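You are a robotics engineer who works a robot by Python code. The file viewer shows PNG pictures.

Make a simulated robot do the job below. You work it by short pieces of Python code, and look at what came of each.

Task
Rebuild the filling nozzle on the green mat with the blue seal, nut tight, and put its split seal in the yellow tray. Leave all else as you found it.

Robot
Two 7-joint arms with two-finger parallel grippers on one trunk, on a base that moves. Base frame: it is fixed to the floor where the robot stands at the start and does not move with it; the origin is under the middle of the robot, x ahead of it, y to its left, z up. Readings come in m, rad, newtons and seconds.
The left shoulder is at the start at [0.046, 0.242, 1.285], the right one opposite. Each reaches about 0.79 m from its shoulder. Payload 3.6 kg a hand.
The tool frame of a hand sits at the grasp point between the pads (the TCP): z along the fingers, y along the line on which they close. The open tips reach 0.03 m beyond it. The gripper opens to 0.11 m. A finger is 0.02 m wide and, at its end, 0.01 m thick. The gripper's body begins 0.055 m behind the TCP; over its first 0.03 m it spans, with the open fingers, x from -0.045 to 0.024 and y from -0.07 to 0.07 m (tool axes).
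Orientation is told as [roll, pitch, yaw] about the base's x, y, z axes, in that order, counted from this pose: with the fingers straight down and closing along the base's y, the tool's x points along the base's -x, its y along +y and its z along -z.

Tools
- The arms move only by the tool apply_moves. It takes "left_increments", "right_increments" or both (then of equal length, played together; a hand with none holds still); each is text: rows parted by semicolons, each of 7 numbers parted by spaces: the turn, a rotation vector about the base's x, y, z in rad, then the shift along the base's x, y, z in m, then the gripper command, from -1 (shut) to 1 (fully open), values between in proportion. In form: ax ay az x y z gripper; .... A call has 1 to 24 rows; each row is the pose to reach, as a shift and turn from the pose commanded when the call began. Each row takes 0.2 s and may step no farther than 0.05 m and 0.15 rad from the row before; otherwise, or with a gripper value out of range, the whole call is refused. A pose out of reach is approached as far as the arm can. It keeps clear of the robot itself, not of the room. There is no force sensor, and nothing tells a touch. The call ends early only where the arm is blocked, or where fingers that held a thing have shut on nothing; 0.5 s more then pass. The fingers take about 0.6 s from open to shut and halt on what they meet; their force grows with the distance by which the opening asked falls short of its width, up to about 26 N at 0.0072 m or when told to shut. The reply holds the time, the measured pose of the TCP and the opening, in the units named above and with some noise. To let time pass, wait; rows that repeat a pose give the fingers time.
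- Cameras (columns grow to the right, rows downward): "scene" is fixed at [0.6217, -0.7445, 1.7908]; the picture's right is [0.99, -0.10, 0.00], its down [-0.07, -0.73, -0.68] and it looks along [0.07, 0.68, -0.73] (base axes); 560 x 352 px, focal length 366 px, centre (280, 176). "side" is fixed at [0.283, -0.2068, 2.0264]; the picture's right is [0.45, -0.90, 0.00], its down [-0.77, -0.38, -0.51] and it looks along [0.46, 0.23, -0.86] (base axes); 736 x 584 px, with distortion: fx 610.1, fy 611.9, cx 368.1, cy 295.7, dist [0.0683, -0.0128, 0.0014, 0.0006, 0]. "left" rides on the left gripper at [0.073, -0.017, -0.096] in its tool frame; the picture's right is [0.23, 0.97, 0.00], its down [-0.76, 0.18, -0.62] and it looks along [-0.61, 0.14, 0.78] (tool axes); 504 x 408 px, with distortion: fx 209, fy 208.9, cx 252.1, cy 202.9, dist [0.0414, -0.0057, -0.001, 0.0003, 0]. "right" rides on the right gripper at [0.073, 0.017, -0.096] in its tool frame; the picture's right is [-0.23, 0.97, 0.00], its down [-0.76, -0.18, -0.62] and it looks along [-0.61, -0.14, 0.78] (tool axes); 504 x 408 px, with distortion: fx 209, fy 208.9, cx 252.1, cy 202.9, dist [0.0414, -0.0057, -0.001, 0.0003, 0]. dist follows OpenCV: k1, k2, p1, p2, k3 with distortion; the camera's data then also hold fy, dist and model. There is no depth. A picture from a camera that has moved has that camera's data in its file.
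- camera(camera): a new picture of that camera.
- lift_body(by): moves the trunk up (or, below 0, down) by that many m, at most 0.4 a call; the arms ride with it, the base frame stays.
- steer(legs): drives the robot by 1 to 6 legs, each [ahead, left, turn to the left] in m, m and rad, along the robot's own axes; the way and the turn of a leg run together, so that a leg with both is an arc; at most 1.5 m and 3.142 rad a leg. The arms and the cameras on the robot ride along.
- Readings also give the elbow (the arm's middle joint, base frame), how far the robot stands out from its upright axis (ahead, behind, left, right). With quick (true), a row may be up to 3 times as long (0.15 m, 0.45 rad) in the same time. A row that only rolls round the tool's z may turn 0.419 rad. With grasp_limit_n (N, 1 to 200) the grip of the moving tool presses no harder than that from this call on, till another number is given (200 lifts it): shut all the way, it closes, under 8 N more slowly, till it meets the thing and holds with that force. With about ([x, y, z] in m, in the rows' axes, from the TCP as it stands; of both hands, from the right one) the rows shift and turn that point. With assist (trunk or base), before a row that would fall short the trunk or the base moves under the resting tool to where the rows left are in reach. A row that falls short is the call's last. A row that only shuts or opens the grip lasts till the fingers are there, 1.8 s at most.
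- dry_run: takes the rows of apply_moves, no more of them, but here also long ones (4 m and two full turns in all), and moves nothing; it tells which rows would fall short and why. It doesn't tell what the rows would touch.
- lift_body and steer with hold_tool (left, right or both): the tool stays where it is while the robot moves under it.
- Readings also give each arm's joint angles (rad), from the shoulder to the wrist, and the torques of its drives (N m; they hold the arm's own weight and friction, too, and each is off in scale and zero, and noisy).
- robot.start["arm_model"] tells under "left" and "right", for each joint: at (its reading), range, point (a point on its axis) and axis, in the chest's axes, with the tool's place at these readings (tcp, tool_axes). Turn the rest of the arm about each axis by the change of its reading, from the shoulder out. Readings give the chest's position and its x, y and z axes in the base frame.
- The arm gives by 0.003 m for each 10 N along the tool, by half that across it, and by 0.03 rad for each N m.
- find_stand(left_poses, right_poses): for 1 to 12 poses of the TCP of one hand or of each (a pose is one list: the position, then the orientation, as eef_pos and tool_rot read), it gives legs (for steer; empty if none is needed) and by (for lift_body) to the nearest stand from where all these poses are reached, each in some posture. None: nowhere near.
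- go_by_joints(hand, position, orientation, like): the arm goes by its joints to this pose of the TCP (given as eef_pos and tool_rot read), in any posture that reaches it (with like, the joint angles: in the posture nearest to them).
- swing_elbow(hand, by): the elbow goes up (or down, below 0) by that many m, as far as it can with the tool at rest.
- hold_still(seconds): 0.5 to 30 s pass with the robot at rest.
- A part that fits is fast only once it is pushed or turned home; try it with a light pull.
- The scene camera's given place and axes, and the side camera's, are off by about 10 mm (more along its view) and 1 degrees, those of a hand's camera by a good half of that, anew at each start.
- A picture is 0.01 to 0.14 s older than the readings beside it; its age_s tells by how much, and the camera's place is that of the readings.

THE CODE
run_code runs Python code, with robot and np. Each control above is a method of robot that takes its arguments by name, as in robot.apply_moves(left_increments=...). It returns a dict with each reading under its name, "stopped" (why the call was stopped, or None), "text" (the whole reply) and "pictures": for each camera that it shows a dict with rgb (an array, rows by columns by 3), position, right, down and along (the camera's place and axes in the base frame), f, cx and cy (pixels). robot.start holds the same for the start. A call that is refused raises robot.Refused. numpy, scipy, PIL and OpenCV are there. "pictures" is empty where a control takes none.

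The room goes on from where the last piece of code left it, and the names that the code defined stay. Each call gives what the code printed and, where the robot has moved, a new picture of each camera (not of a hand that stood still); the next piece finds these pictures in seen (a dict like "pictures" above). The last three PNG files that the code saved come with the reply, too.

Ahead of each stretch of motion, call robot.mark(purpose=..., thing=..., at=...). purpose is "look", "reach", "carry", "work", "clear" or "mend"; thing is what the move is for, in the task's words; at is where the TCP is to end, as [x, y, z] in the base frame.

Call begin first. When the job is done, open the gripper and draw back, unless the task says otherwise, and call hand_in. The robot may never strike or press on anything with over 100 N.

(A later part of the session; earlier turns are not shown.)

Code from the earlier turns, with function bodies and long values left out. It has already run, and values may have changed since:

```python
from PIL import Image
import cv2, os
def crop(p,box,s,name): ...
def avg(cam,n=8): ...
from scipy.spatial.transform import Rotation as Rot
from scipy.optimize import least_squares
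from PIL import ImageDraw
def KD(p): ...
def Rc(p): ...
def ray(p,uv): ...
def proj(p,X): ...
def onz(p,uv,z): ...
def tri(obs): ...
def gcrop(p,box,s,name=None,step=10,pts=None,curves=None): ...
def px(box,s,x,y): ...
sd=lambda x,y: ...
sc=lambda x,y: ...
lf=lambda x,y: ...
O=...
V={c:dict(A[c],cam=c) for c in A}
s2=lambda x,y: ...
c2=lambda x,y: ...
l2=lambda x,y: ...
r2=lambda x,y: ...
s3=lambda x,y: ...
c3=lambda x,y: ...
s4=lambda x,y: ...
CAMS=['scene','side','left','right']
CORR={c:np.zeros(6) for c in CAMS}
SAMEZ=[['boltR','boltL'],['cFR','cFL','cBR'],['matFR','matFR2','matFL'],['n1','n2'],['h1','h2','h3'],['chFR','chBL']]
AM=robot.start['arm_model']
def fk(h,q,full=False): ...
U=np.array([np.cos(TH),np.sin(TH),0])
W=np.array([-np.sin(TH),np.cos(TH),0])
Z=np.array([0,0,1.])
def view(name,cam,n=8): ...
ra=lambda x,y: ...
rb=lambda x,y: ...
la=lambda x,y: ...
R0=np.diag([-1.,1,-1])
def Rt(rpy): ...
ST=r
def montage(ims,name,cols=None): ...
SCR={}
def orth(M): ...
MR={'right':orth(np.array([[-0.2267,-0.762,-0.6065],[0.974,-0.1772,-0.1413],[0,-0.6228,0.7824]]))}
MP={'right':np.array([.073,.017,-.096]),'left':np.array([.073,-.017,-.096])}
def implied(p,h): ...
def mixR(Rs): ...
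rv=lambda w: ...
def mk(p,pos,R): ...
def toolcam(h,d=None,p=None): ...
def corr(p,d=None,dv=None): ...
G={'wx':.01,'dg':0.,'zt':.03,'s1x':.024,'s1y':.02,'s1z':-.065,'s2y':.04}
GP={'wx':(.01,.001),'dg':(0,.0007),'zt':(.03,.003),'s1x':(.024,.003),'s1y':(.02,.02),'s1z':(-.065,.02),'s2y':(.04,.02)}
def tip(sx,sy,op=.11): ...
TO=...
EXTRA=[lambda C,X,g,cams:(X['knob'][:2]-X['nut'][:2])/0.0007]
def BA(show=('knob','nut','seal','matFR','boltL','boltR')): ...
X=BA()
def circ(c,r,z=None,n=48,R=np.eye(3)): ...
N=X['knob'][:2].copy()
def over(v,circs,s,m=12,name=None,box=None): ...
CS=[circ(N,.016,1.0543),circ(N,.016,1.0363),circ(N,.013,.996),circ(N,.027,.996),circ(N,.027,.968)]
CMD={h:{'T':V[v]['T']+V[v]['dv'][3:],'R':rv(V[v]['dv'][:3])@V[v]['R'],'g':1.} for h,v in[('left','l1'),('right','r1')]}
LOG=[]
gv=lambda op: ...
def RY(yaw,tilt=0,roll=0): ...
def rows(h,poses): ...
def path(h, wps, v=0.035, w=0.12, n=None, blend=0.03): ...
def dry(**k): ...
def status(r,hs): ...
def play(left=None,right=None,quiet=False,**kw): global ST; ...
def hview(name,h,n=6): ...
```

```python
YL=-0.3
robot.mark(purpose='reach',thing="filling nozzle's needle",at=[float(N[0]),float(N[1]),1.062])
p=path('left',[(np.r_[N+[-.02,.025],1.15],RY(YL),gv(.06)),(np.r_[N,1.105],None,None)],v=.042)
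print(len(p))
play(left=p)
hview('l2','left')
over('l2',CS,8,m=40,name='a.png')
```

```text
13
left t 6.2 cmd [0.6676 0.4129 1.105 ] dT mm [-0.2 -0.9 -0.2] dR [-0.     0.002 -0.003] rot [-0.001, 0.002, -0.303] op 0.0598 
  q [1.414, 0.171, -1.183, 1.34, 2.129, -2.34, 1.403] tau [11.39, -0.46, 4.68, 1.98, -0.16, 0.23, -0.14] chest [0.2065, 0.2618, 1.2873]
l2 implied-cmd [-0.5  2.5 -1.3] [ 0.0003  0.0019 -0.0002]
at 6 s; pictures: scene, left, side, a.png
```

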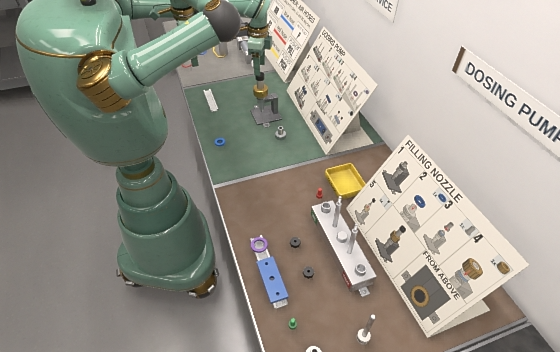

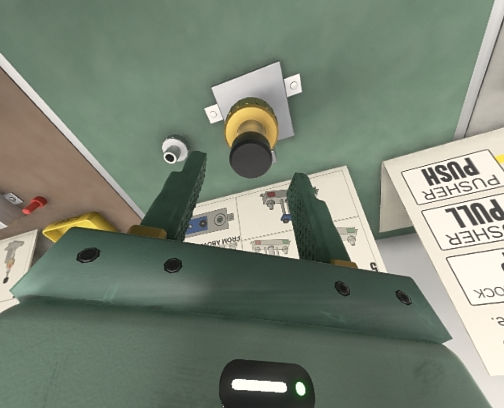

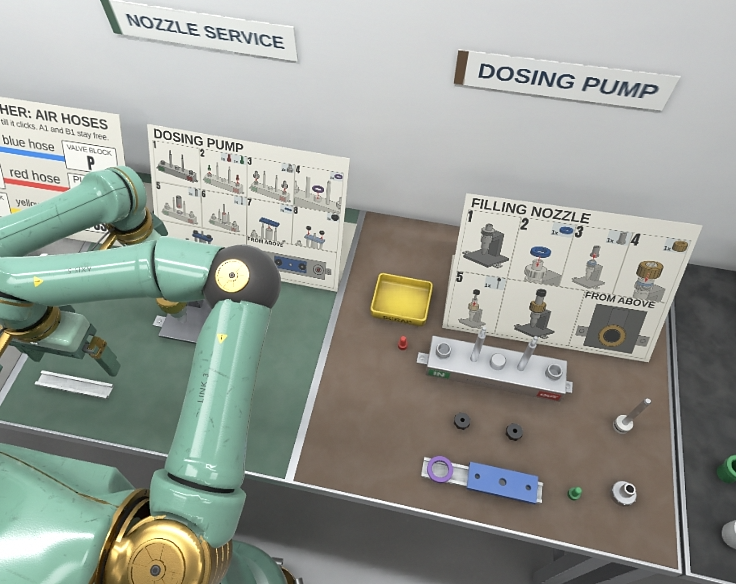

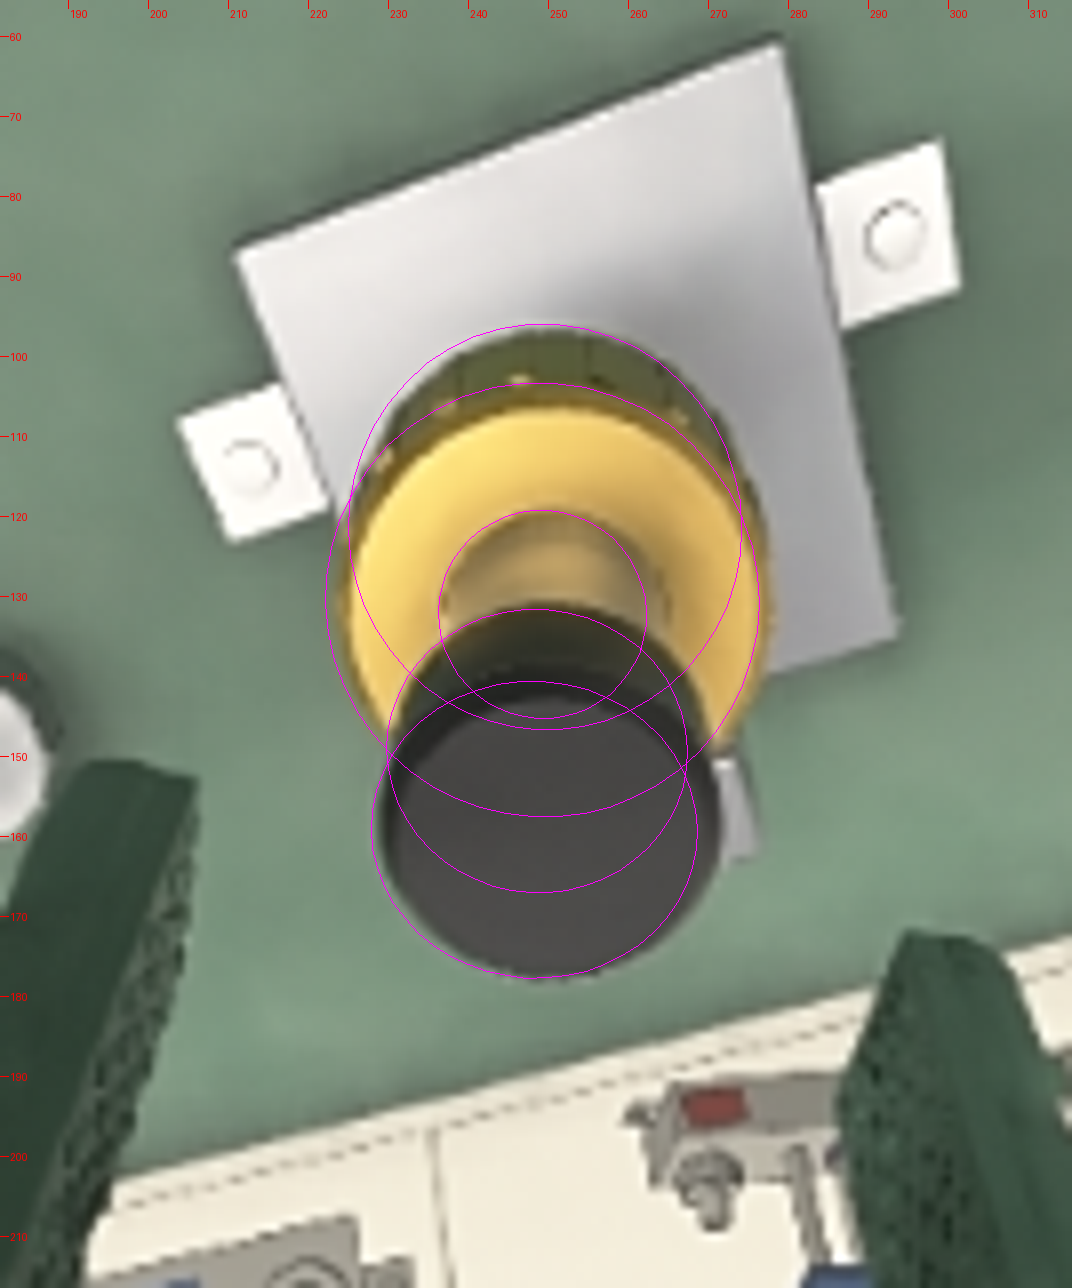

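```python
def around(v,pts,half=14,s=12,name='a.png',cols=4,mark=True):
    ims=[];bx={}
    for k,uv in pts.items():
        u,w=int(round(uv[0])),int(round(uv[1])); H,Wd=V[v]['rgb'].shape[:2]
        if not(0<=u<Wd and 0<=w<H): continue
        b=(u-half,w-half,u+half,w+half); im=gcrop(V[v],b,s,pts=[uv] if mark else None,step=1000); ImageDraw.Draw(im).text((5,5),k,fill=(255,0,0)); 
        i=len(ims); bx[k]=(b[0]-(i%cols)*2*half,b[1]-(i//cols)*2*half); ims.append(im)
    montage(ims,name,cols); return lambda k,x,y:px(bx[k],s,x,y)
def marks(v,ks,tips=True,**kw):
    p=corr(V[v]); d={k:proj(p,X[k])[0] for k in ks}
    if tips:
        for sx in(1,-1):
            for sy in(-1,1): d['t%d%d'%(sx,sy)]=proj(toolcam(V[v]['cam']),tip(sx,sy,V[v]['op'])(G))[0]
    return around(v,d,**kw)
f=marks('l2',['port','boltR','boltL','cFR','cFL','cBL','shBL','red'])
print(ST['left_joint angles'])
```

```text
[1.414, 0.171, -1.183, 1.34, 2.129, -2.34, 1.403]
at 6 s; pictures: a.png
```

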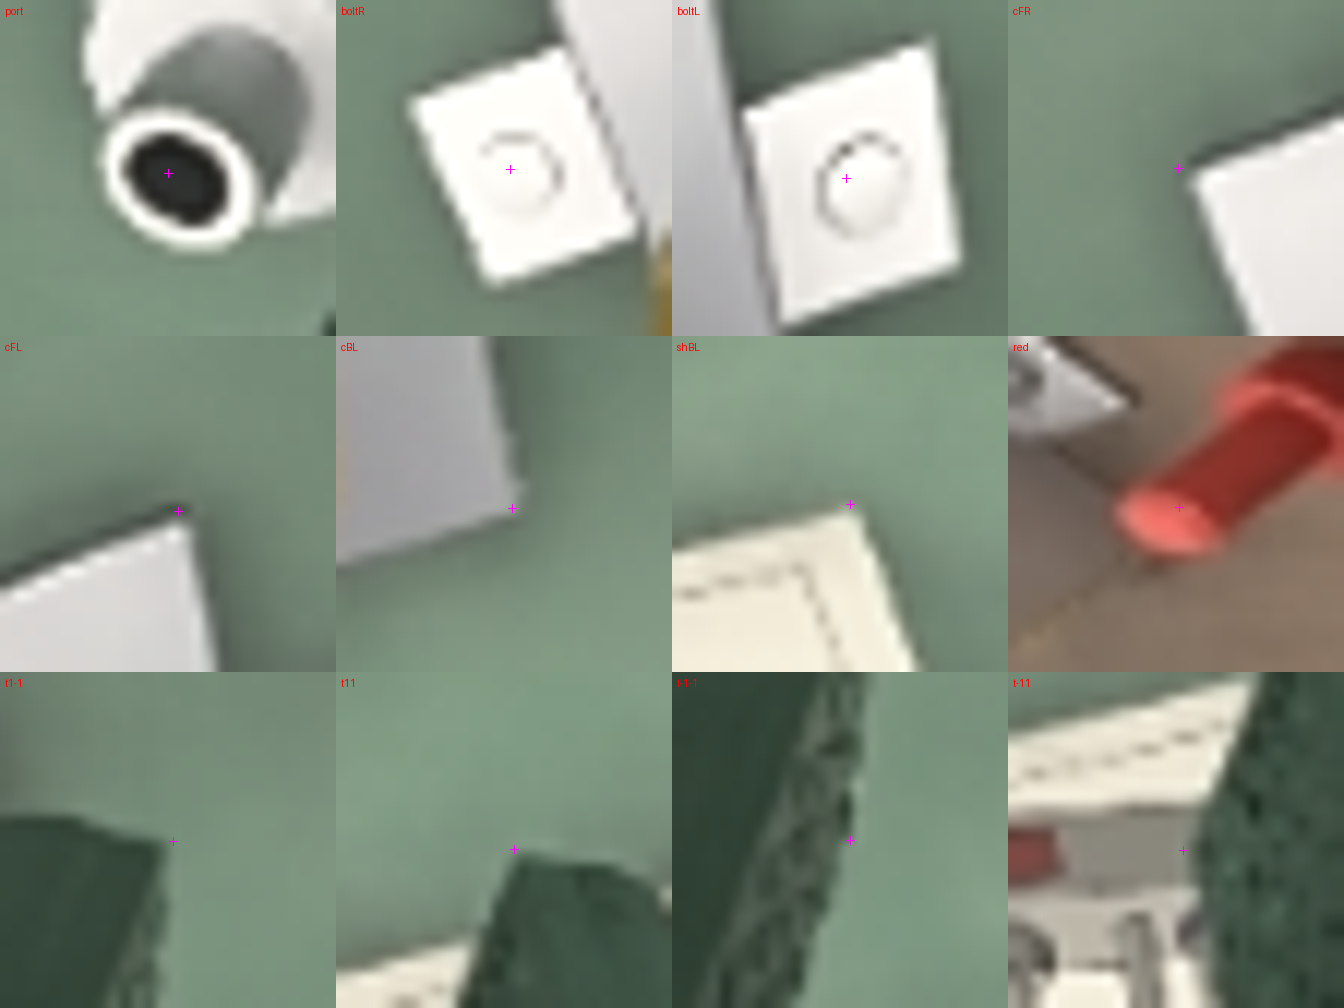

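```python
for k,xy in {'port':(177,180),'boltR':(518,179),'boltL':(863,188),'cFR':(1190,178),'cFL':(187,518),'cBL':(521,513),'shBL':(857,507),'red':(1168,523)}.items(): O[k]['l2']=f(k,*xy)
for k,(sx,sy),xy in [('t1-1',(1,-1),(169,846)),('t11',(1,1),(519,852)),('t-11',(-1,1),(1190,850))]: TO.append(('left',tip(sx,sy,.06),f(k,*xy)))
from scipy.ndimage import map_coordinates, gaussian_filter1d
from scipy.spatial import ConvexHull
def hull(p,circs):
    al=np.vstack([proj(p,c[:-1]) for c in circs]); h=ConvexHull(al); return al[h.vertices],h.equations
def edges(img,poly,closed=True,step=2.,rng=3.,thr=12,sel=None,chan=None):
    Q=np.vstack([poly,poly[:1]]) if closed else poly
    s=np.r_[0,np.cumsum(np.linalg.norm(np.diff(Q,axis=0),axis=1))]; out=[]
    I=lambda t:np.array([np.interp(t,s,Q[:,0]),np.interp(t,s,Q[:,1])])
    img=img.astype(float)
    if chan is not None: img=(img@np.array(chan,float))[:,:,None]
    for t in np.arange(.6,s[-1]-.6,step):
        c=I(t);d=I(t+.6)-I(t-.6);d/=np.linalg.norm(d);n=np.array([d[1],-d[0]])
        if sel and not sel(c): continue
        o=np.arange(-rng-1,rng+1.01,.1);P_=c+o[:,None]*n
        pr=np.array([map_coordinates(img[:,:,k],[P_[:,1],P_[:,0]],order=1) for k in range(img.shape[2])])
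        gr=np.linalg.norm(gaussian_filter1d(pr,6,axis=1,order=1,mode='nearest'),axis=0)*10
        i=10+np.argmax(gr[10:-10])
        if gr[i]>thr and 10<i<len(o)-11: out.append(P_[i])
    return np.array(out)
def hdist(p,circs,E):
    _,eq=hull(p,circs); return (E@eq[:,:2].T+eq[:,2]).max(1)
def cyl(c,r,z0,z1,ch=0.001,n=64): return [circ(c,r-ch,z1,n),circ(c,r,z1-ch,n),circ(c,r,z0+ch,n),circ(c,r-ch,z0,n)]
KE={}
for v in ['l2','r1','side']:
    p=corr(V[v]); KE[v]=edges(V[v]['rgb'],hull(p,cyl(N+([.0005,.0015] if v=='l2' else 0),.016,1.0363,1.0543))[0],rng=2.5 if v=='l2' else 1.5,step=3,chan=[.5,.5,0])
G.update(kr=.016,kh=.018);GP.update(kr=(.016,.001),kh=(.018,.002))
EXTRA.append(lambda C,X,g,cams:np.concatenate([hdist(cams[v],cyl(X['knob'],g['kr'],X['knob'][2]-g['kh'],X['knob'][2],n=40),KE[v])/.7 for v in KE]))
import time;t0=time.time()
X=BA();print(time.time()-t0)
N=X['knob'][:2].copy()
p=corr(V['l2']);gcrop(V['l2'],(215,90,285,185),10,'a.png',pts=KE['l2'],curves=[proj(p,c) for c in cyl(N,G['kr'],X['knob'][2]-G['kh'],X['knob'][2])[::3]+[circ(X['nut'],.025),circ(N,.027,X['nut'][2]-.027)]])
def intool(v,P_):
    p=V[v]; return (P_-p['T']-p['dv'][3:])@(rv(p['dv'][:3])@p['R'])
print(intool('l2',X['knob']),V['l2']['T']+V['l2']['dv'][3:])
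```

```text
scene [-0.0133 -0.0004 -0.0013  0.0044  0.0076 -0.0082] +- [0.0027 0.0027 0.0027 0.0034 0.0037 0.0036] 
side [-0.001   0.0027  0.0078  0.0002  0.0017  0.0035] +- [0.0029 0.0024 0.0014 0.0031 0.0034 0.0029] 
left [-0.0092  0.0001 -0.0041  0.0023 -0.0001 -0.0042] +- [0.002  0.0013 0.001  0.0002 0.0014 0.0019] [0.2 0.5 0.4 0.1 0.2 0.1 0.2 0.3 0.3 0.1 0.3]
right [ 0.0031  0.008  -0.0071 -0.0061 -0.0003  0.0102] +- [0.002  0.0011 0.001  0.0002 0.0014 0.0019] [0.3 0.2 0.1 0.3 0.3 0.1 0.6]
{'wx': (0.0098, 0.0001), 'dg': (0.0005, 0.0003), 'zt': (0.0282, 0.0022), 's1x': (0.0233, 0.0005), 's1y': (0.0251, 0.0003), 's1z': (-0.0655, 0.0023), 's2y': (0.0458, 0.0005), 'kr': (0.0168, 0.0002), 'kh': (0.0186, 0.0007)}
left [-0.0004 -0.0001  0.0005  0.0001 -0.0003 -0.0004]
right [ 0.0007 -0.0002  0.0003 -0.0002  0.0004  0.0008]
r1 [-0.0004  0.     -0.0001 -0.0001  0.0003 -0.0004]
l1 [ 0.0001 -0.0003  0.0001  0.0003  0.0004  0.0003]
l2 [ 0.0002  0.0003 -0.0001 -0.0001 -0.0009 -0.0001]
boltR [0.6828 0.3533 0.8673] [0.0011 0.0007 0.0026] {'left': 0.3, 'r1': 0.2, 'l1': 0.5, 'l2': 0.3, 'scene': 0.2, 'side': 0.3}
boltL [0.6523 0.4734 0.8674] [0.001  0.0007 0.0026] {'left': 0.1, 'r1': 0.2, 'l1': 0.2, 'l2': 0.4, 'scene': 1.1, 'side': 0.3}
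knob [0.667  0.4136 1.0547] [0.0009 0.0005 0.0025] {'r1': 0.1, 'scene': 0.2, 'side': 0.4}
nut [0.6672 0.4135 0.9964] [0.001  0.0007 0.0027] {'r1': 0.2, 'scene': 0.4, 'side': 0.1}
seal [0.5027 0.2707 0.8708] [0.001  0.0007 0.0027] {'left': 0.1, 'r1': 0.1, 'scene': 0.2, 'side': 0.1}
matFR [0.4831 0.0668 0.8601] [0.001  0.0008 0.0025] {'left': 0.4, 'right': 0.4, 'r1': 0.6, 'scene': 0.8, 'side': 0.5}
2.159400463104248
[0.0002 0.0007 0.0494] [0.6671 0.4128 1.1041]
at 6 s; pictures: a.png
```

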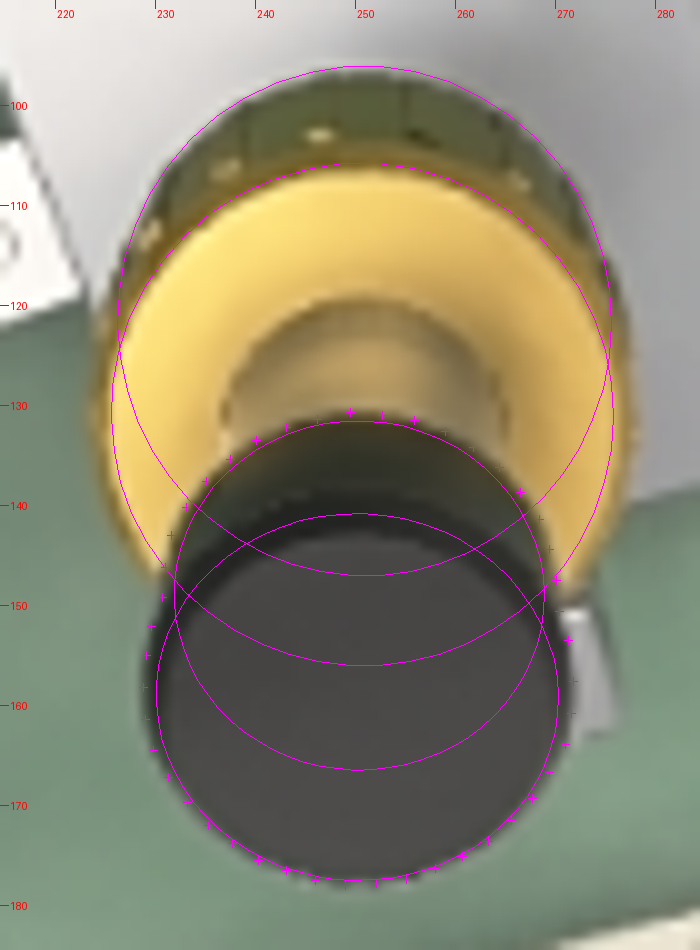

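```python
c=CMD['left']; KG=c['T']+c['R']@np.array([.0002,.0007,0])-Z*.044
robot.mark(purpose='reach',thing="filling nozzle's needle",at=KG.tolist())
p=path('left',[(KG,None,gv(.05))],v=.02); p+=[(KG,c['R'],-1)]
play(left=p)
hview('l3','left')
robot.mark(purpose='work',thing="filling nozzle's needle",at=(KG+Z*.17).tolist())
play(left=[(KG+Z*z,c['R'],-1) for z in(.002,.006,.012,.02)])
hview('l4','left'); view('r1b','right',4)
montage([gcrop(V['l3'],(190,90,320,250),4.5),gcrop(V['l4'],(190,90,320,250),4.5),gcrop(V['r1b'],(240,190,320,280),8)],'a.png')
```

```text
left t 8.4 cmd [0.6676 0.4136 1.061 ] dT mm [-1.5 -0.9 -1. ] dR [ 0.     0.001 -0.001] rot [0.0, 0.001, -0.301] op 0.0327 
  q [1.302, 0.162, -1.15, 1.333, 1.984, -2.299, 1.339] tau [11.89, -0.65, 4.61, 3.2, -0.09, 0.12, -0.1] chest [0.2066, 0.2616, 1.2853]
l3 implied-cmd [-1.1  2.2 -0.4] [ 0.0002  0.0017 -0.0002]
left t 9.7 cmd [0.6676 0.4136 1.081 ] dT mm [ 0.4 -1.8 -1.5] dR [ 0.     0.001 -0.001] rot [0.0, 0.001, -0.301] op 0.0327 
  q [1.353, 0.166, -1.164, 1.337, 2.053, -2.321, 1.372] tau [12.38, -0.87, 4.81, 2.63, 0.03, 0.07, -0.14] chest [0.2065, 0.2615, 1.2853]
l4 implied-cmd [-1.1 -0.5 -2.2] [-0.0009  0.0025 -0.0013]
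at 10 s; pictures: scene, left, side, a.png
```

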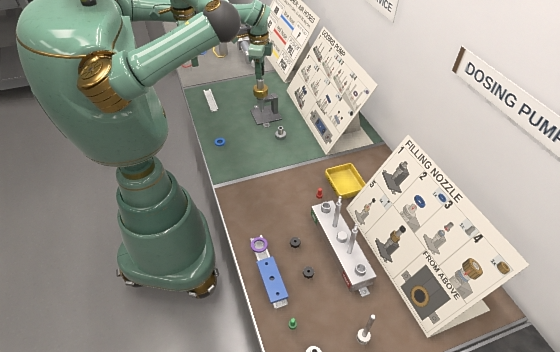

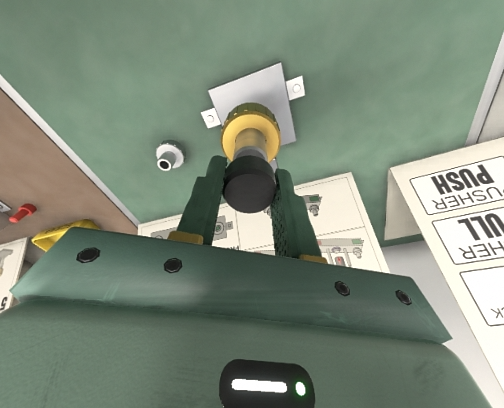

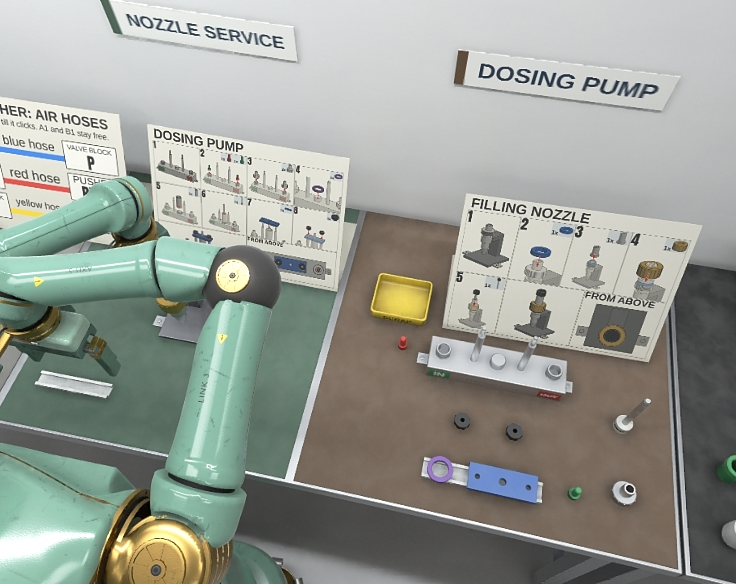

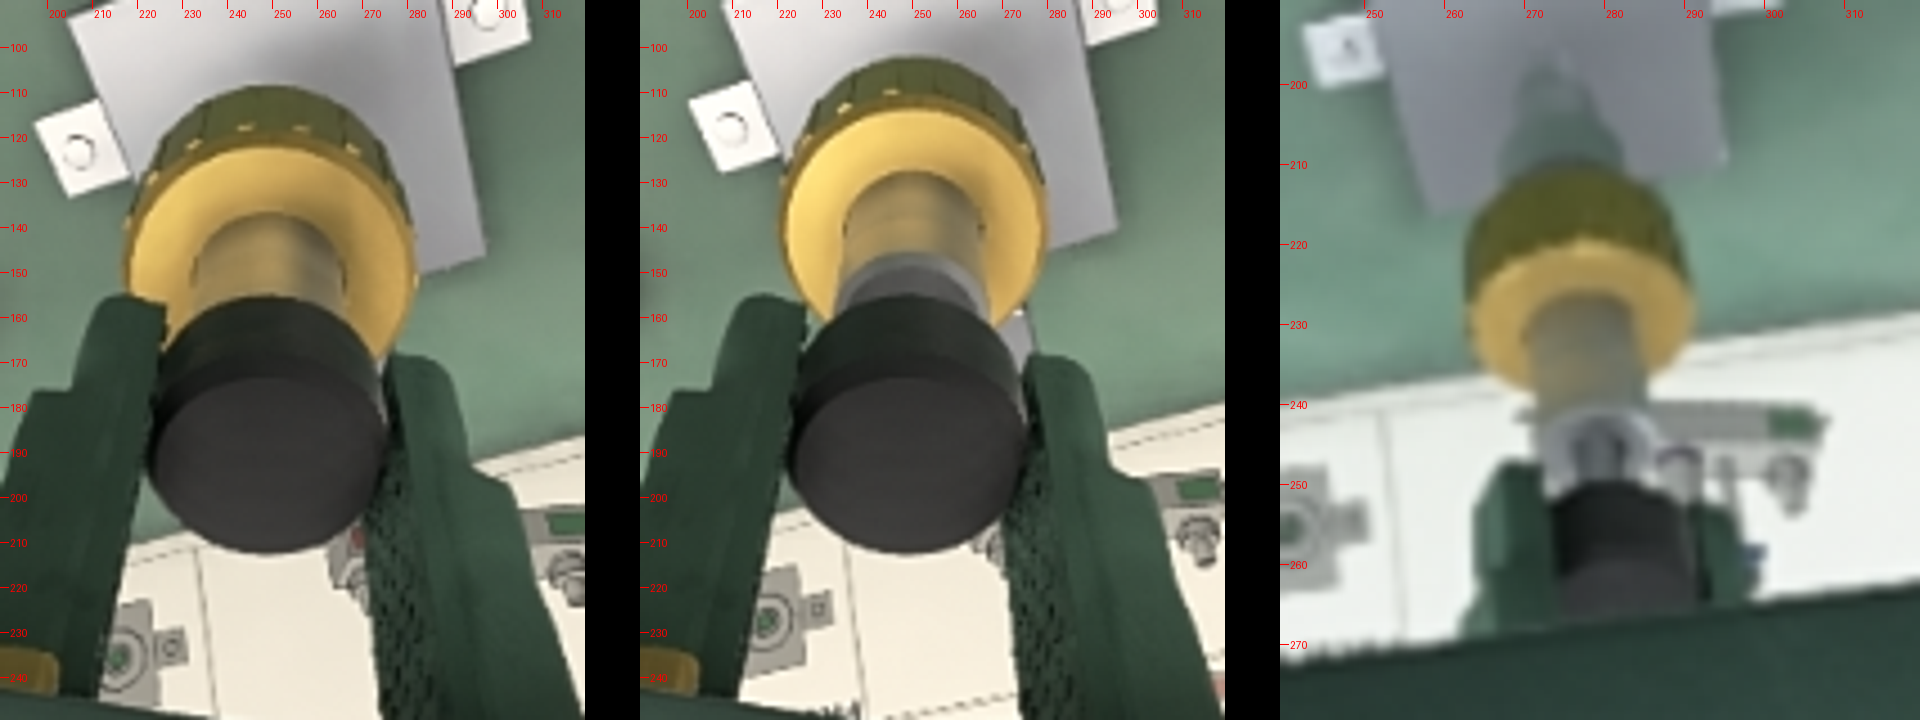

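```python
play(left=path('left',[(KG+Z*.16,None,None)],v=.025))
hview('l5','left'); s=view('tmp','scene',4)
montage([gcrop(V['l5'],(200,70,300,220),6),gcrop(s,(230,0,290,110),8,pts=proj(corr(s),[[*N,z] for z in np.arange(1.0,1.21,.02)]))],'a.png')
```

```text
left t 11.5 cmd [0.6676 0.4136 1.221 ] dT mm [ 1.3 -3.   0.9] dR [ 0.     0.001 -0.001] rot [0.0, 0.001, -0.301] op 0.0327 
  q [1.721, 0.154, -1.255, 1.234, 2.485, -2.454, 1.492] tau [12.32, 0.39, 4.53, -0.12, 0.03, 0.07, -0.12] chest [0.2064, 0.2617, 1.286]
l5 implied-cmd [ 0.4 -0.3  1.5] [-0.0009  0.0003  0.0016]
at 11 s; pictures: scene, left, side, a.png
```

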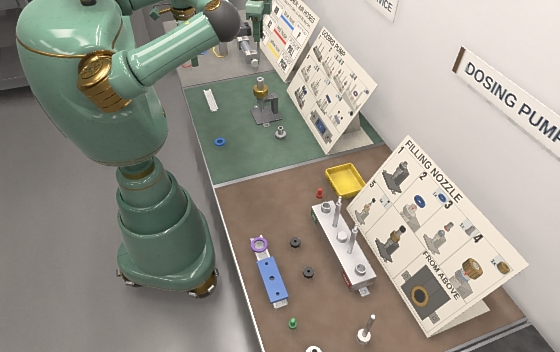

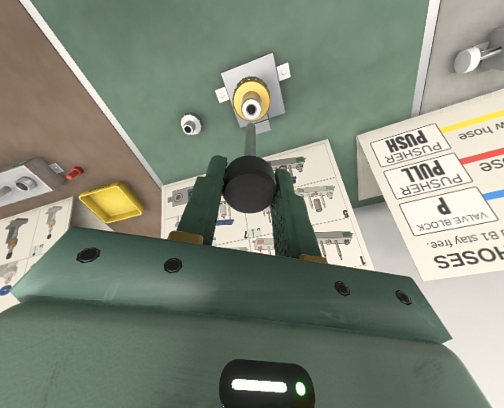

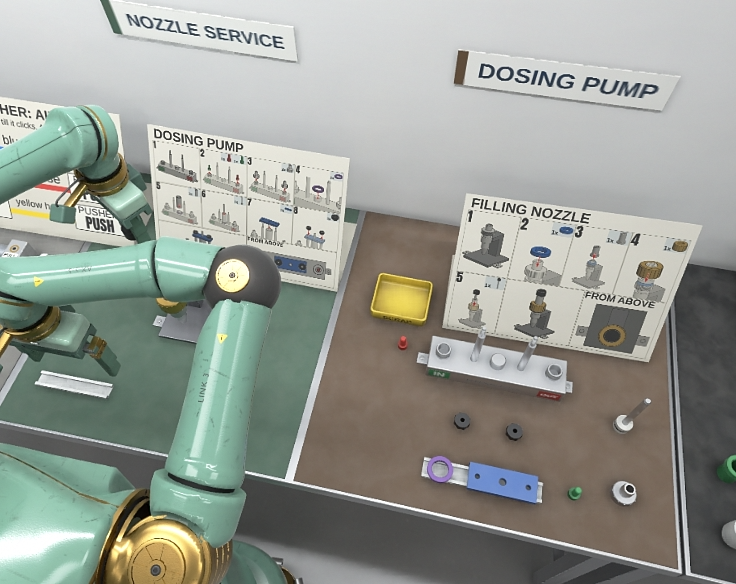

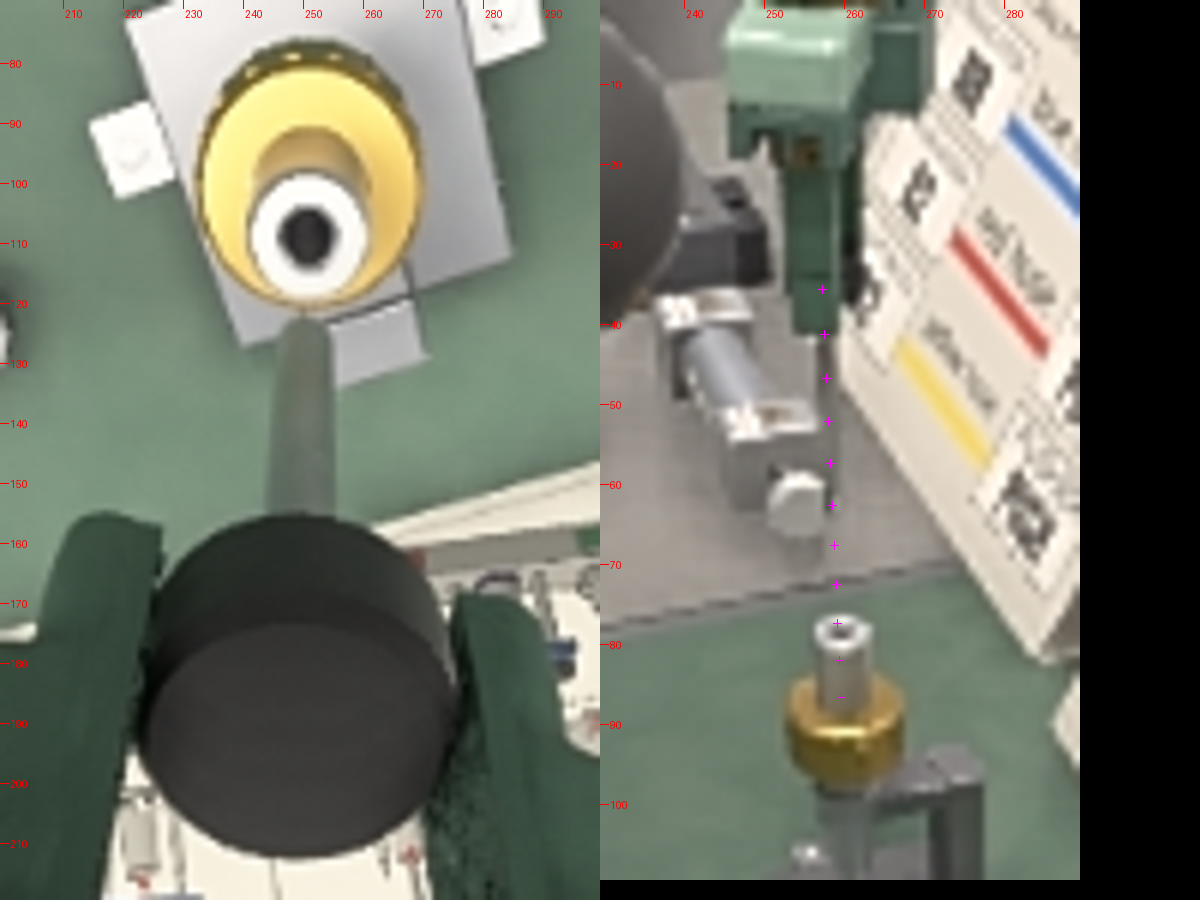

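```python
def chest(): return np.array(ST['chest position']),orth(np.array(ST['chest axes']).T)
def ik(h,q,T,R,it=60):
    cp,cR=chest(); T=(T-cp)@cR;R=cR.T@R;q=np.array(q,float);rg=np.array(AM[h]['range'])
    for i in range(it):
        P_,Rq,pts,ax=fk(h,q,True); e=np.r_[T-P_,Rot.from_matrix(R@Rq.T).as_rotvec()]
        J=np.vstack([np.cross(ax,P_-pts).T,ax.T]); dq=J.T@np.linalg.solve(J@J.T+1e-4*np.eye(6),e)
        q=np.clip(q+dq*min(1,.1/np.abs(dq).max()),rg[:,0],rg[:,1])
    return q,np.linalg.norm(e)
q=ST['right_joint angles']
for yaw in (.24,-.5,-1,-1.5): 
    q,e=ik('right',q,np.r_[N,1.0],RY(yaw));print(yaw,q,e)
LP=0.60*U+0.53*W+1.17*Z
for y0 in(-1.2,-1.6):
    R_=[(CMD['right']['T'],RY(0),0),(np.r_[N,1.1],RY(y0),0),(np.r_[N,1.0],RY(y0),0)]+[(np.r_[N,1.0],RY(y0+a),0) for a in np.arange(1,6.6,.5)]
    dry(left=[(LP,RY(YL),-1)]*len(R_),right=R_)
```

```text
0.24 [ 1.6132 -0.0562 -1.8811  1.0449 -1.8888  1.5338 -2.4986] 1.3813544219091973e-16
-0.5 [ 1.588  -0.0488 -1.8344  1.0449 -1.9508  1.5701 -1.7699] 1.5576457952379024e-16
-1 [ 1.5683 -0.0438 -1.7983  1.0449 -1.9986  1.5983 -1.2798] 6.082967200431366e-16
-1.5 [ 1.5464 -0.0391 -1.7583  1.0451 -2.0515  1.6297 -0.792 ] 3.733988827136435e-16
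right hand would fall short: row 7, 8, 9, 10, 11, 12 (row 7: joint 7 at its end (1 is at the shoulder); short by 0.001 m and 0.489 rad; the last pose is in reach with the trunk moved by 0.05 m; with assist the robot looks for a place from which the rows are in reach)
right hand would fall short: row 7, 8, 9, 10, 11, 12 (row 7: joint 7 at its end (1 is at the shoulder); short by 0.001 m and 0.105 rad; the last pose is in reach with the trunk moved by 0.05 m; with assist the robot looks for a place from which the rows are in reach)
at 11 s; pictures: scene, side
```

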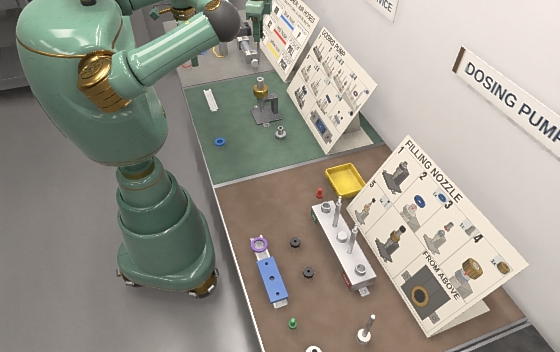

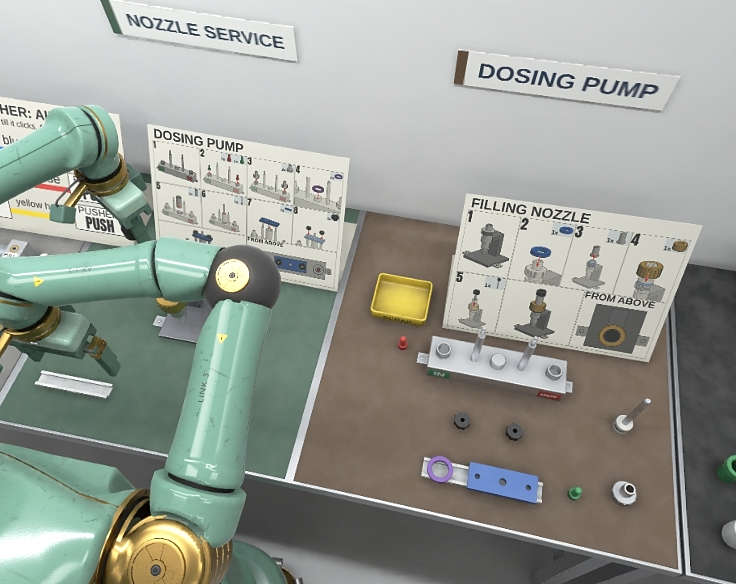

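```python
LP=0.64*U+0.52*W+1.221*Z
pl=path('left',[(LP,None,None)],v=.04)
c=CMD['right'];y0=0.2441
pr=[]
ys=y0-np.cumsum([.08]+[.148]*22+[.1])
for i,y in enumerate(ys):
    s=(i+1)/24; s=s*s*(3-2*s)
    T=c['T']+(np.r_[N,1.085]-c['T'])*np.array([s,s,s**1.5])
    pr.append((T,RY(y),1+(gv(.08)-1)*s))
dry(left=pl+[pl[-1]]*(24-len(pl)),right=pr)
robot.mark(purpose='reach',thing='nut',at=[float(N[0]),float(N[1]),1.002])
play(left=pl,right=pr)
YR=ys[-1];print(YR)
hview('r2','right');hview('l6','left')
X['bore']=np.r_[N,1.036]
f=marks('r2',['port','boltR','boltL','cFR','cFL','cBL','cBR','seal','bore','chFR','chBR','matFR'])
```

```text
right hand would fall short: row 22, 23, 24 (row 22: joint 7 at its end (1 is at the shoulder); short by 0.003 m and 2.566 rad; the last pose is in reach with the trunk moved by -0.25 m; with assist the robot looks for a place from which the rows are in reach)
STOPPED stopped in row 10 (left hand): the held thing left the tool; the commanded pose is now the measured one clock: 14.0
left_eef_pos: [0.5017, 0.654, 1.2202]
left_tool_rot: [0.0, 0.0, -0.301]
left_opening: 0.0
left_joint angles: [1.777, 1.08, -1.318, 1.937, 2.7, -2.426, 1.279]
left_joint torques: [7.87, -0.49, 4.67, -1.74, -0.12, 0.13, -0.09]
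left_elbow: [0.2681, 0.7942, 1.3164]
right_eef_pos: [0.5229, 0.3822, 1.1716]
right_tool_rot: [0.0, -0.007, -1.133]
right_opening: 0.0979
right_joint angles: [1.901, 0.112, -1.59, 1.74, -1.916, 1.873, -0.74]
right_joint torques: [13.41, 2.1, 6.69, -1.79, -0.02, -0.02, -0.11]
right_elbow: [0.5805, 0.1026, 1.3633]
left joints allow a turn about the tool's z of: [4.538, -2.269]
right joints allow a turn about the tool's z of: [4.189, -2.269]
trunk travel left (down, up): [-0.399, 0.364]
robot x, y, heading: [0.1811, 0.2534, 0.246]
stands out: [0.462, 0.289, 0.575, 0.308]
chest position: [0.2065, 0.2623, 1.2849]
chest axes: [[0.9675, 0.242, -0.0734], [-0.2427, 0.9701, -0.0004], [0.0712, 0.0182, 0.9973]]
stopped in row 10 (left hand): the held thing left the tool; the commanded pose is now the measured one
Traceback (most recent call last):
  File "code22", line 13, in <module>
    play(left=pl,right=pr)
    ~~~~^^^^^^^^^^^^^^^^^^
  File "code15", line 48, in play
    if r['stopped']: print('STOPPED',r['stopped'],r['text']); raise RuntimeError('stopped')
                                                              ^^^^^^^^^^^^^^^^^^^^^^^^^^^^^
RuntimeError: stopped
at 14 s; pictures: scene, right, left, side
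```

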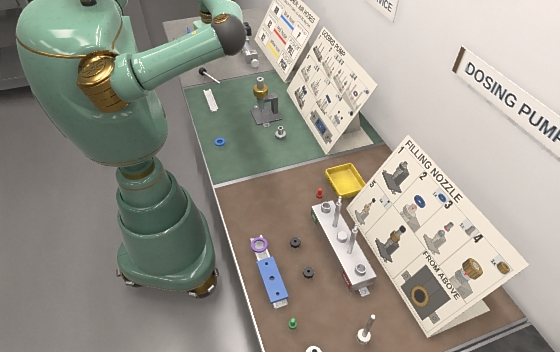

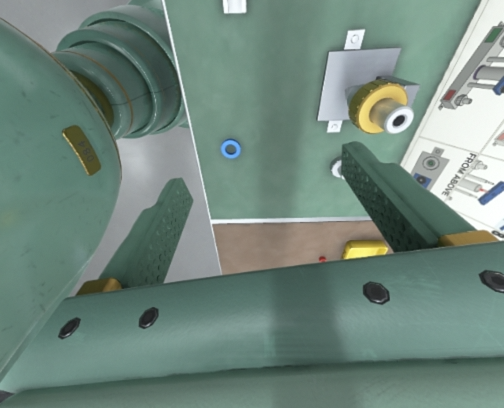

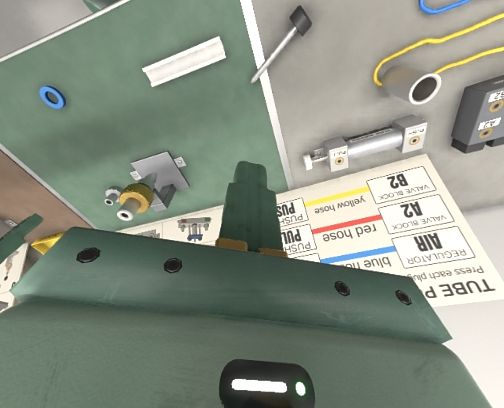

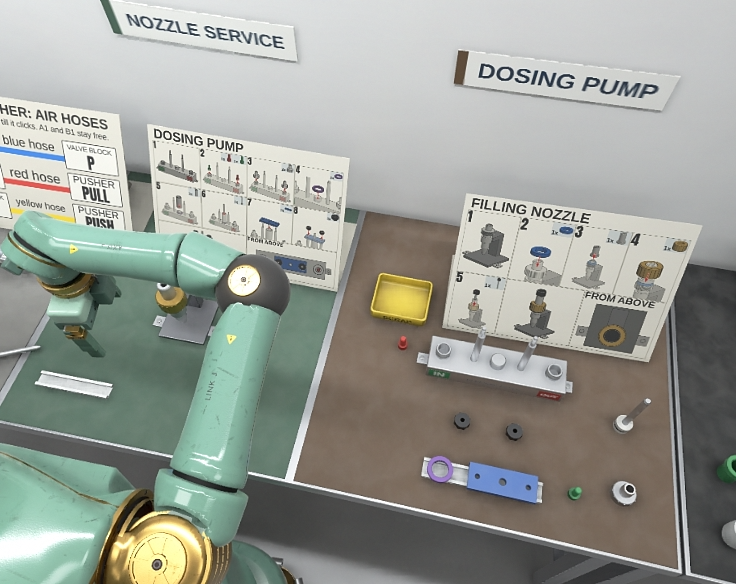

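```python
print([round(p[2],2) for p in pl],[p[0].round(3).tolist() for p in pl])
def resync(h,g):
    p=avg(h,1);T,R=implied(p,h)
    CMD[h]={'T':(T+np.array(ST[h+'_eef_pos']))/2,'R':mixR([R,Rt(ST[h+'_tool_rot'])]),'g':g}
resync('left',-1);resync('right',gv(.098))
def rows(h,poses):
    c=CMD[h];out=[];prev=np.zeros(3)
    for T,R,g in poses:
        w=Rot.from_matrix(R@c['R'].T).as_rotvec();a=np.linalg.norm(w)
        if a>1e-6: w=min([w*(1+2*np.pi*k/a) for k in(-1,0,1)],key=lambda x:np.linalg.norm(x-prev))
        prev=w; out.append(' '.join('%.5f'%x for x in [*w,*(np.array(T)-c['T']),g]))
    return ';'.join(out)
def dry(**k):
    n=max(len(p) for p in k.values())
    t=robot.dry_run(**{h+'_increments':rows(h,p+[p[-1]]*(n-len(p))) for h,p in k.items()})['text']; print(t); return t.startswith('every row')
old=seen['left']['rgb'].astype(int)
hview('r2','right');hview('l6','left');s=view('tmp','scene')
print(np.abs(V['l6']['rgb'].astype(int)-old)[:100,240:320].max())
gcrop(V['l6'],(230,0,340,100),9,'a.png')
montage([gcrop(V['scene'],(160,10,270,110),7),gcrop(s,(160,10,270,110),7)],'b.png')
X['bore']=np.r_[N,1.036]
f=marks('r2',['boltR','boltL','cFR','cFL','cBL','seal','bore','chFR','chBR','matFR','matFR2'],tips=False,name='c.png')
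```

```text
[np.float64(-1.0), np.float64(-1.0), np.float64(-1.0), np.float64(-1.0), np.float64(-1.0), np.float64(-1.0), np.float64(-1.0), np.float64(-1.0), np.float64(-1.0)] [[0.657, 0.429, 1.221], [0.636, 0.46, 1.221], [0.614, 0.491, 1.221], [0.593, 0.522, 1.221], [0.572, 0.552, 1.221], [0.55, 0.583, 1.221], [0.529, 0.614, 1.221], [0.507, 0.645, 1.221], [0.5, 0.656, 1.221]]
r2 implied-cmd [ 0.4 -0.2 -0.2] [-0.0015 -0.0005  0.0005]
l6 implied-cmd [0.2 1.3 0.4] [0.     0.0011 0.0001]
4
at 14 s; pictures: a.png, b.png, c.png
```

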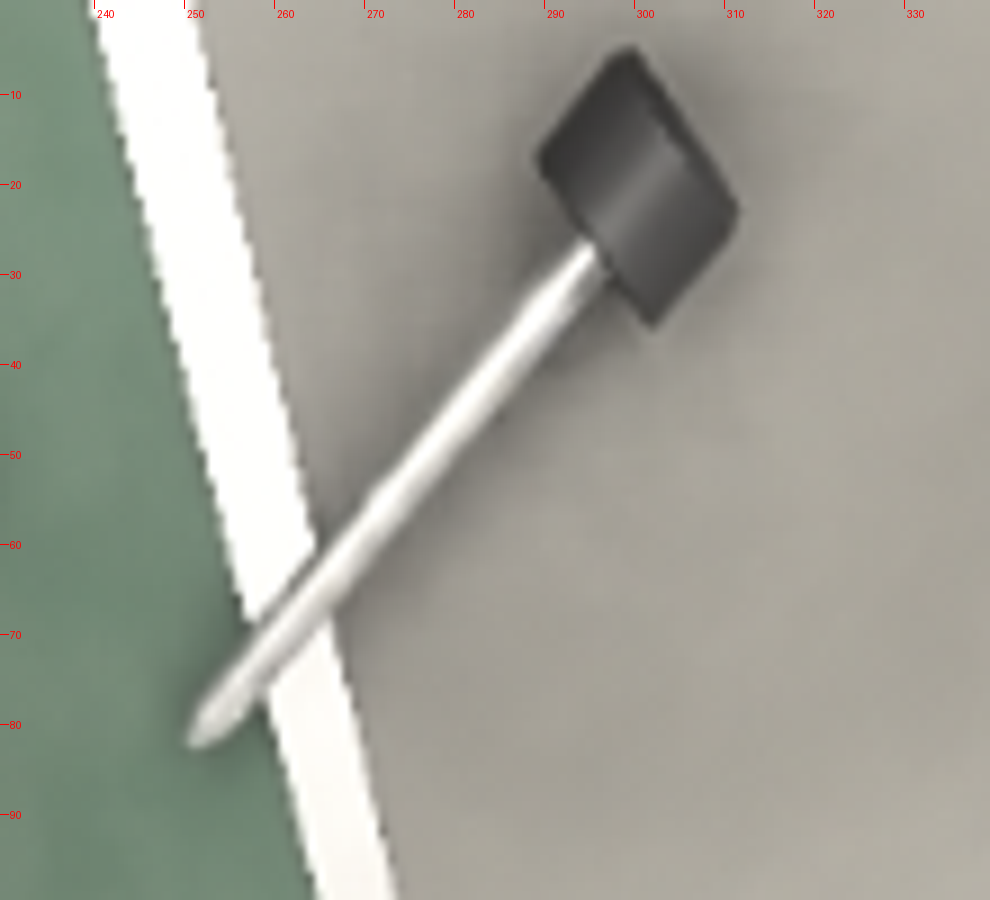

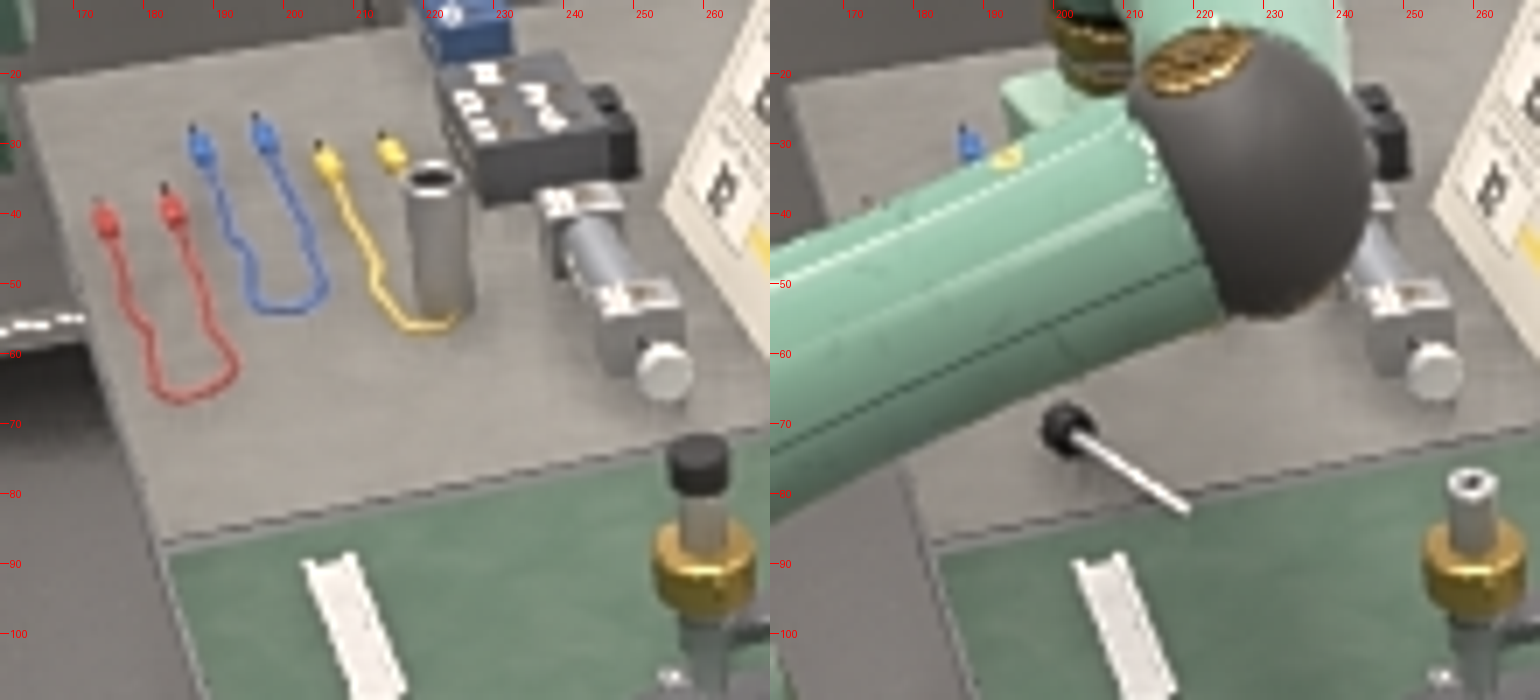

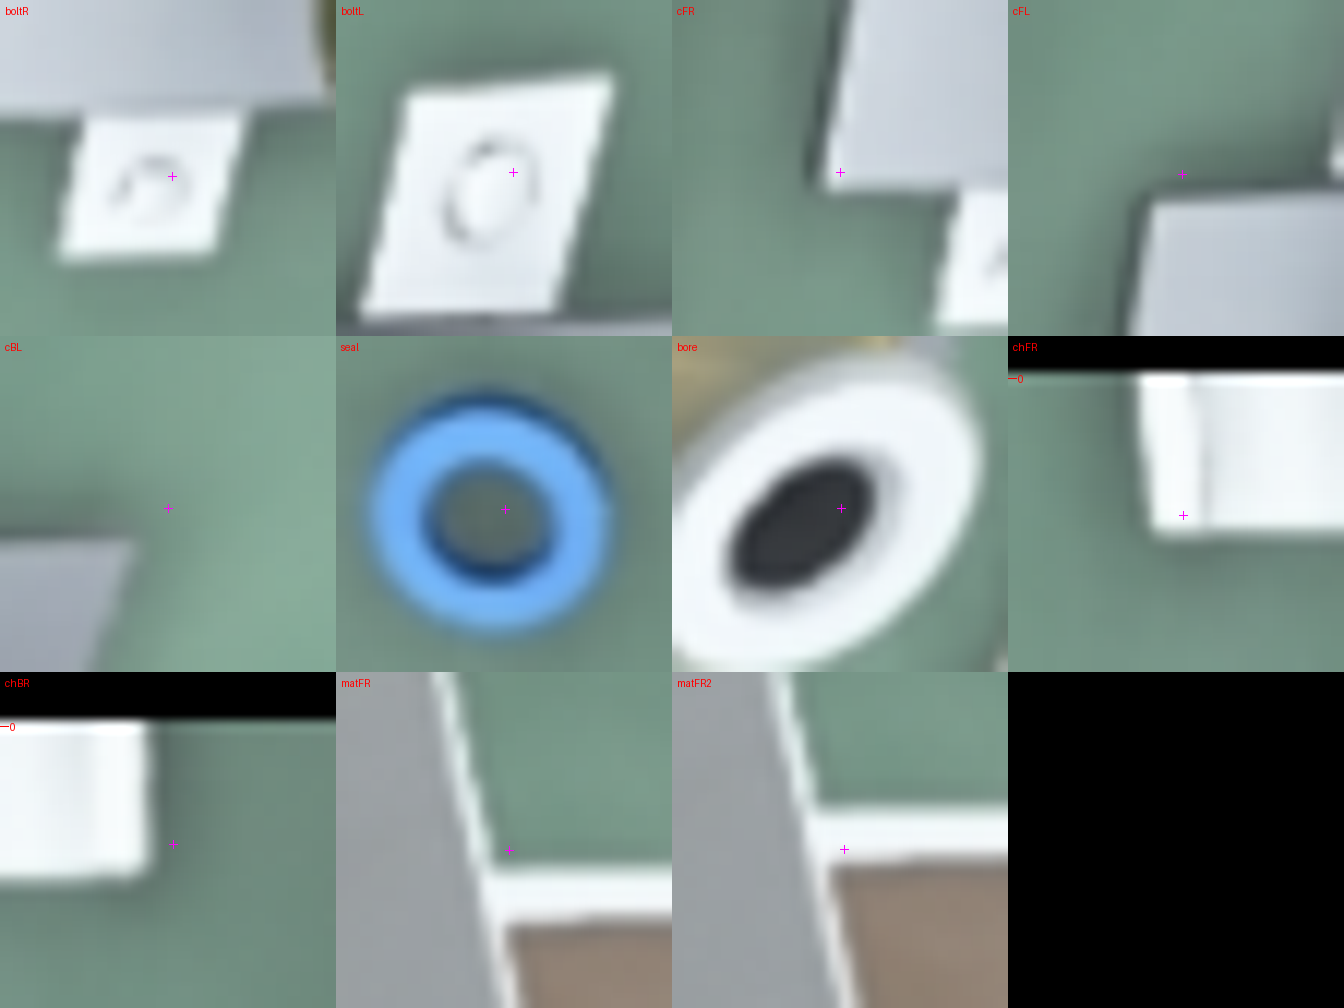

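```python
O['bore']={}
for k,xy in {'boltR':(152,197),'boltL':(493,194),'cFR':(824,190),'cFL':(1153,203),'cBL':(137,538),'seal':(490,521),'bore':(820,529),'chFR':(1152,535),'chBR':(149,880),'matFR':(496,872),'matFR2':(829,866)}.items(): O[k]['r2']=f(k,*xy)
O['bore']['l5']=px((200,70),6,308,238)
EXTRA.append(lambda C,X,g,cams:(X['knob'][:2]-X['bore'][:2])/0.0004)
f5=marks('l5',['boltR','boltL','cFR','cFL','cBL','cBR','port','bore','red','shBL','shBR','inport'],tips=False,name='a.png')
f6=marks('l6',['boltL','cFR','cFL','cBL','port','bore','seal','chFR','chBR','chFL','chBL'],tips=False,name='b.png')
f3=marks('l3',['boltR','boltL','cFR','cFL','cBL','port','red','shBL'],tips=False,name='c.png')
```

```text
at 14 s; pictures: a.png, b.png, c.png
```

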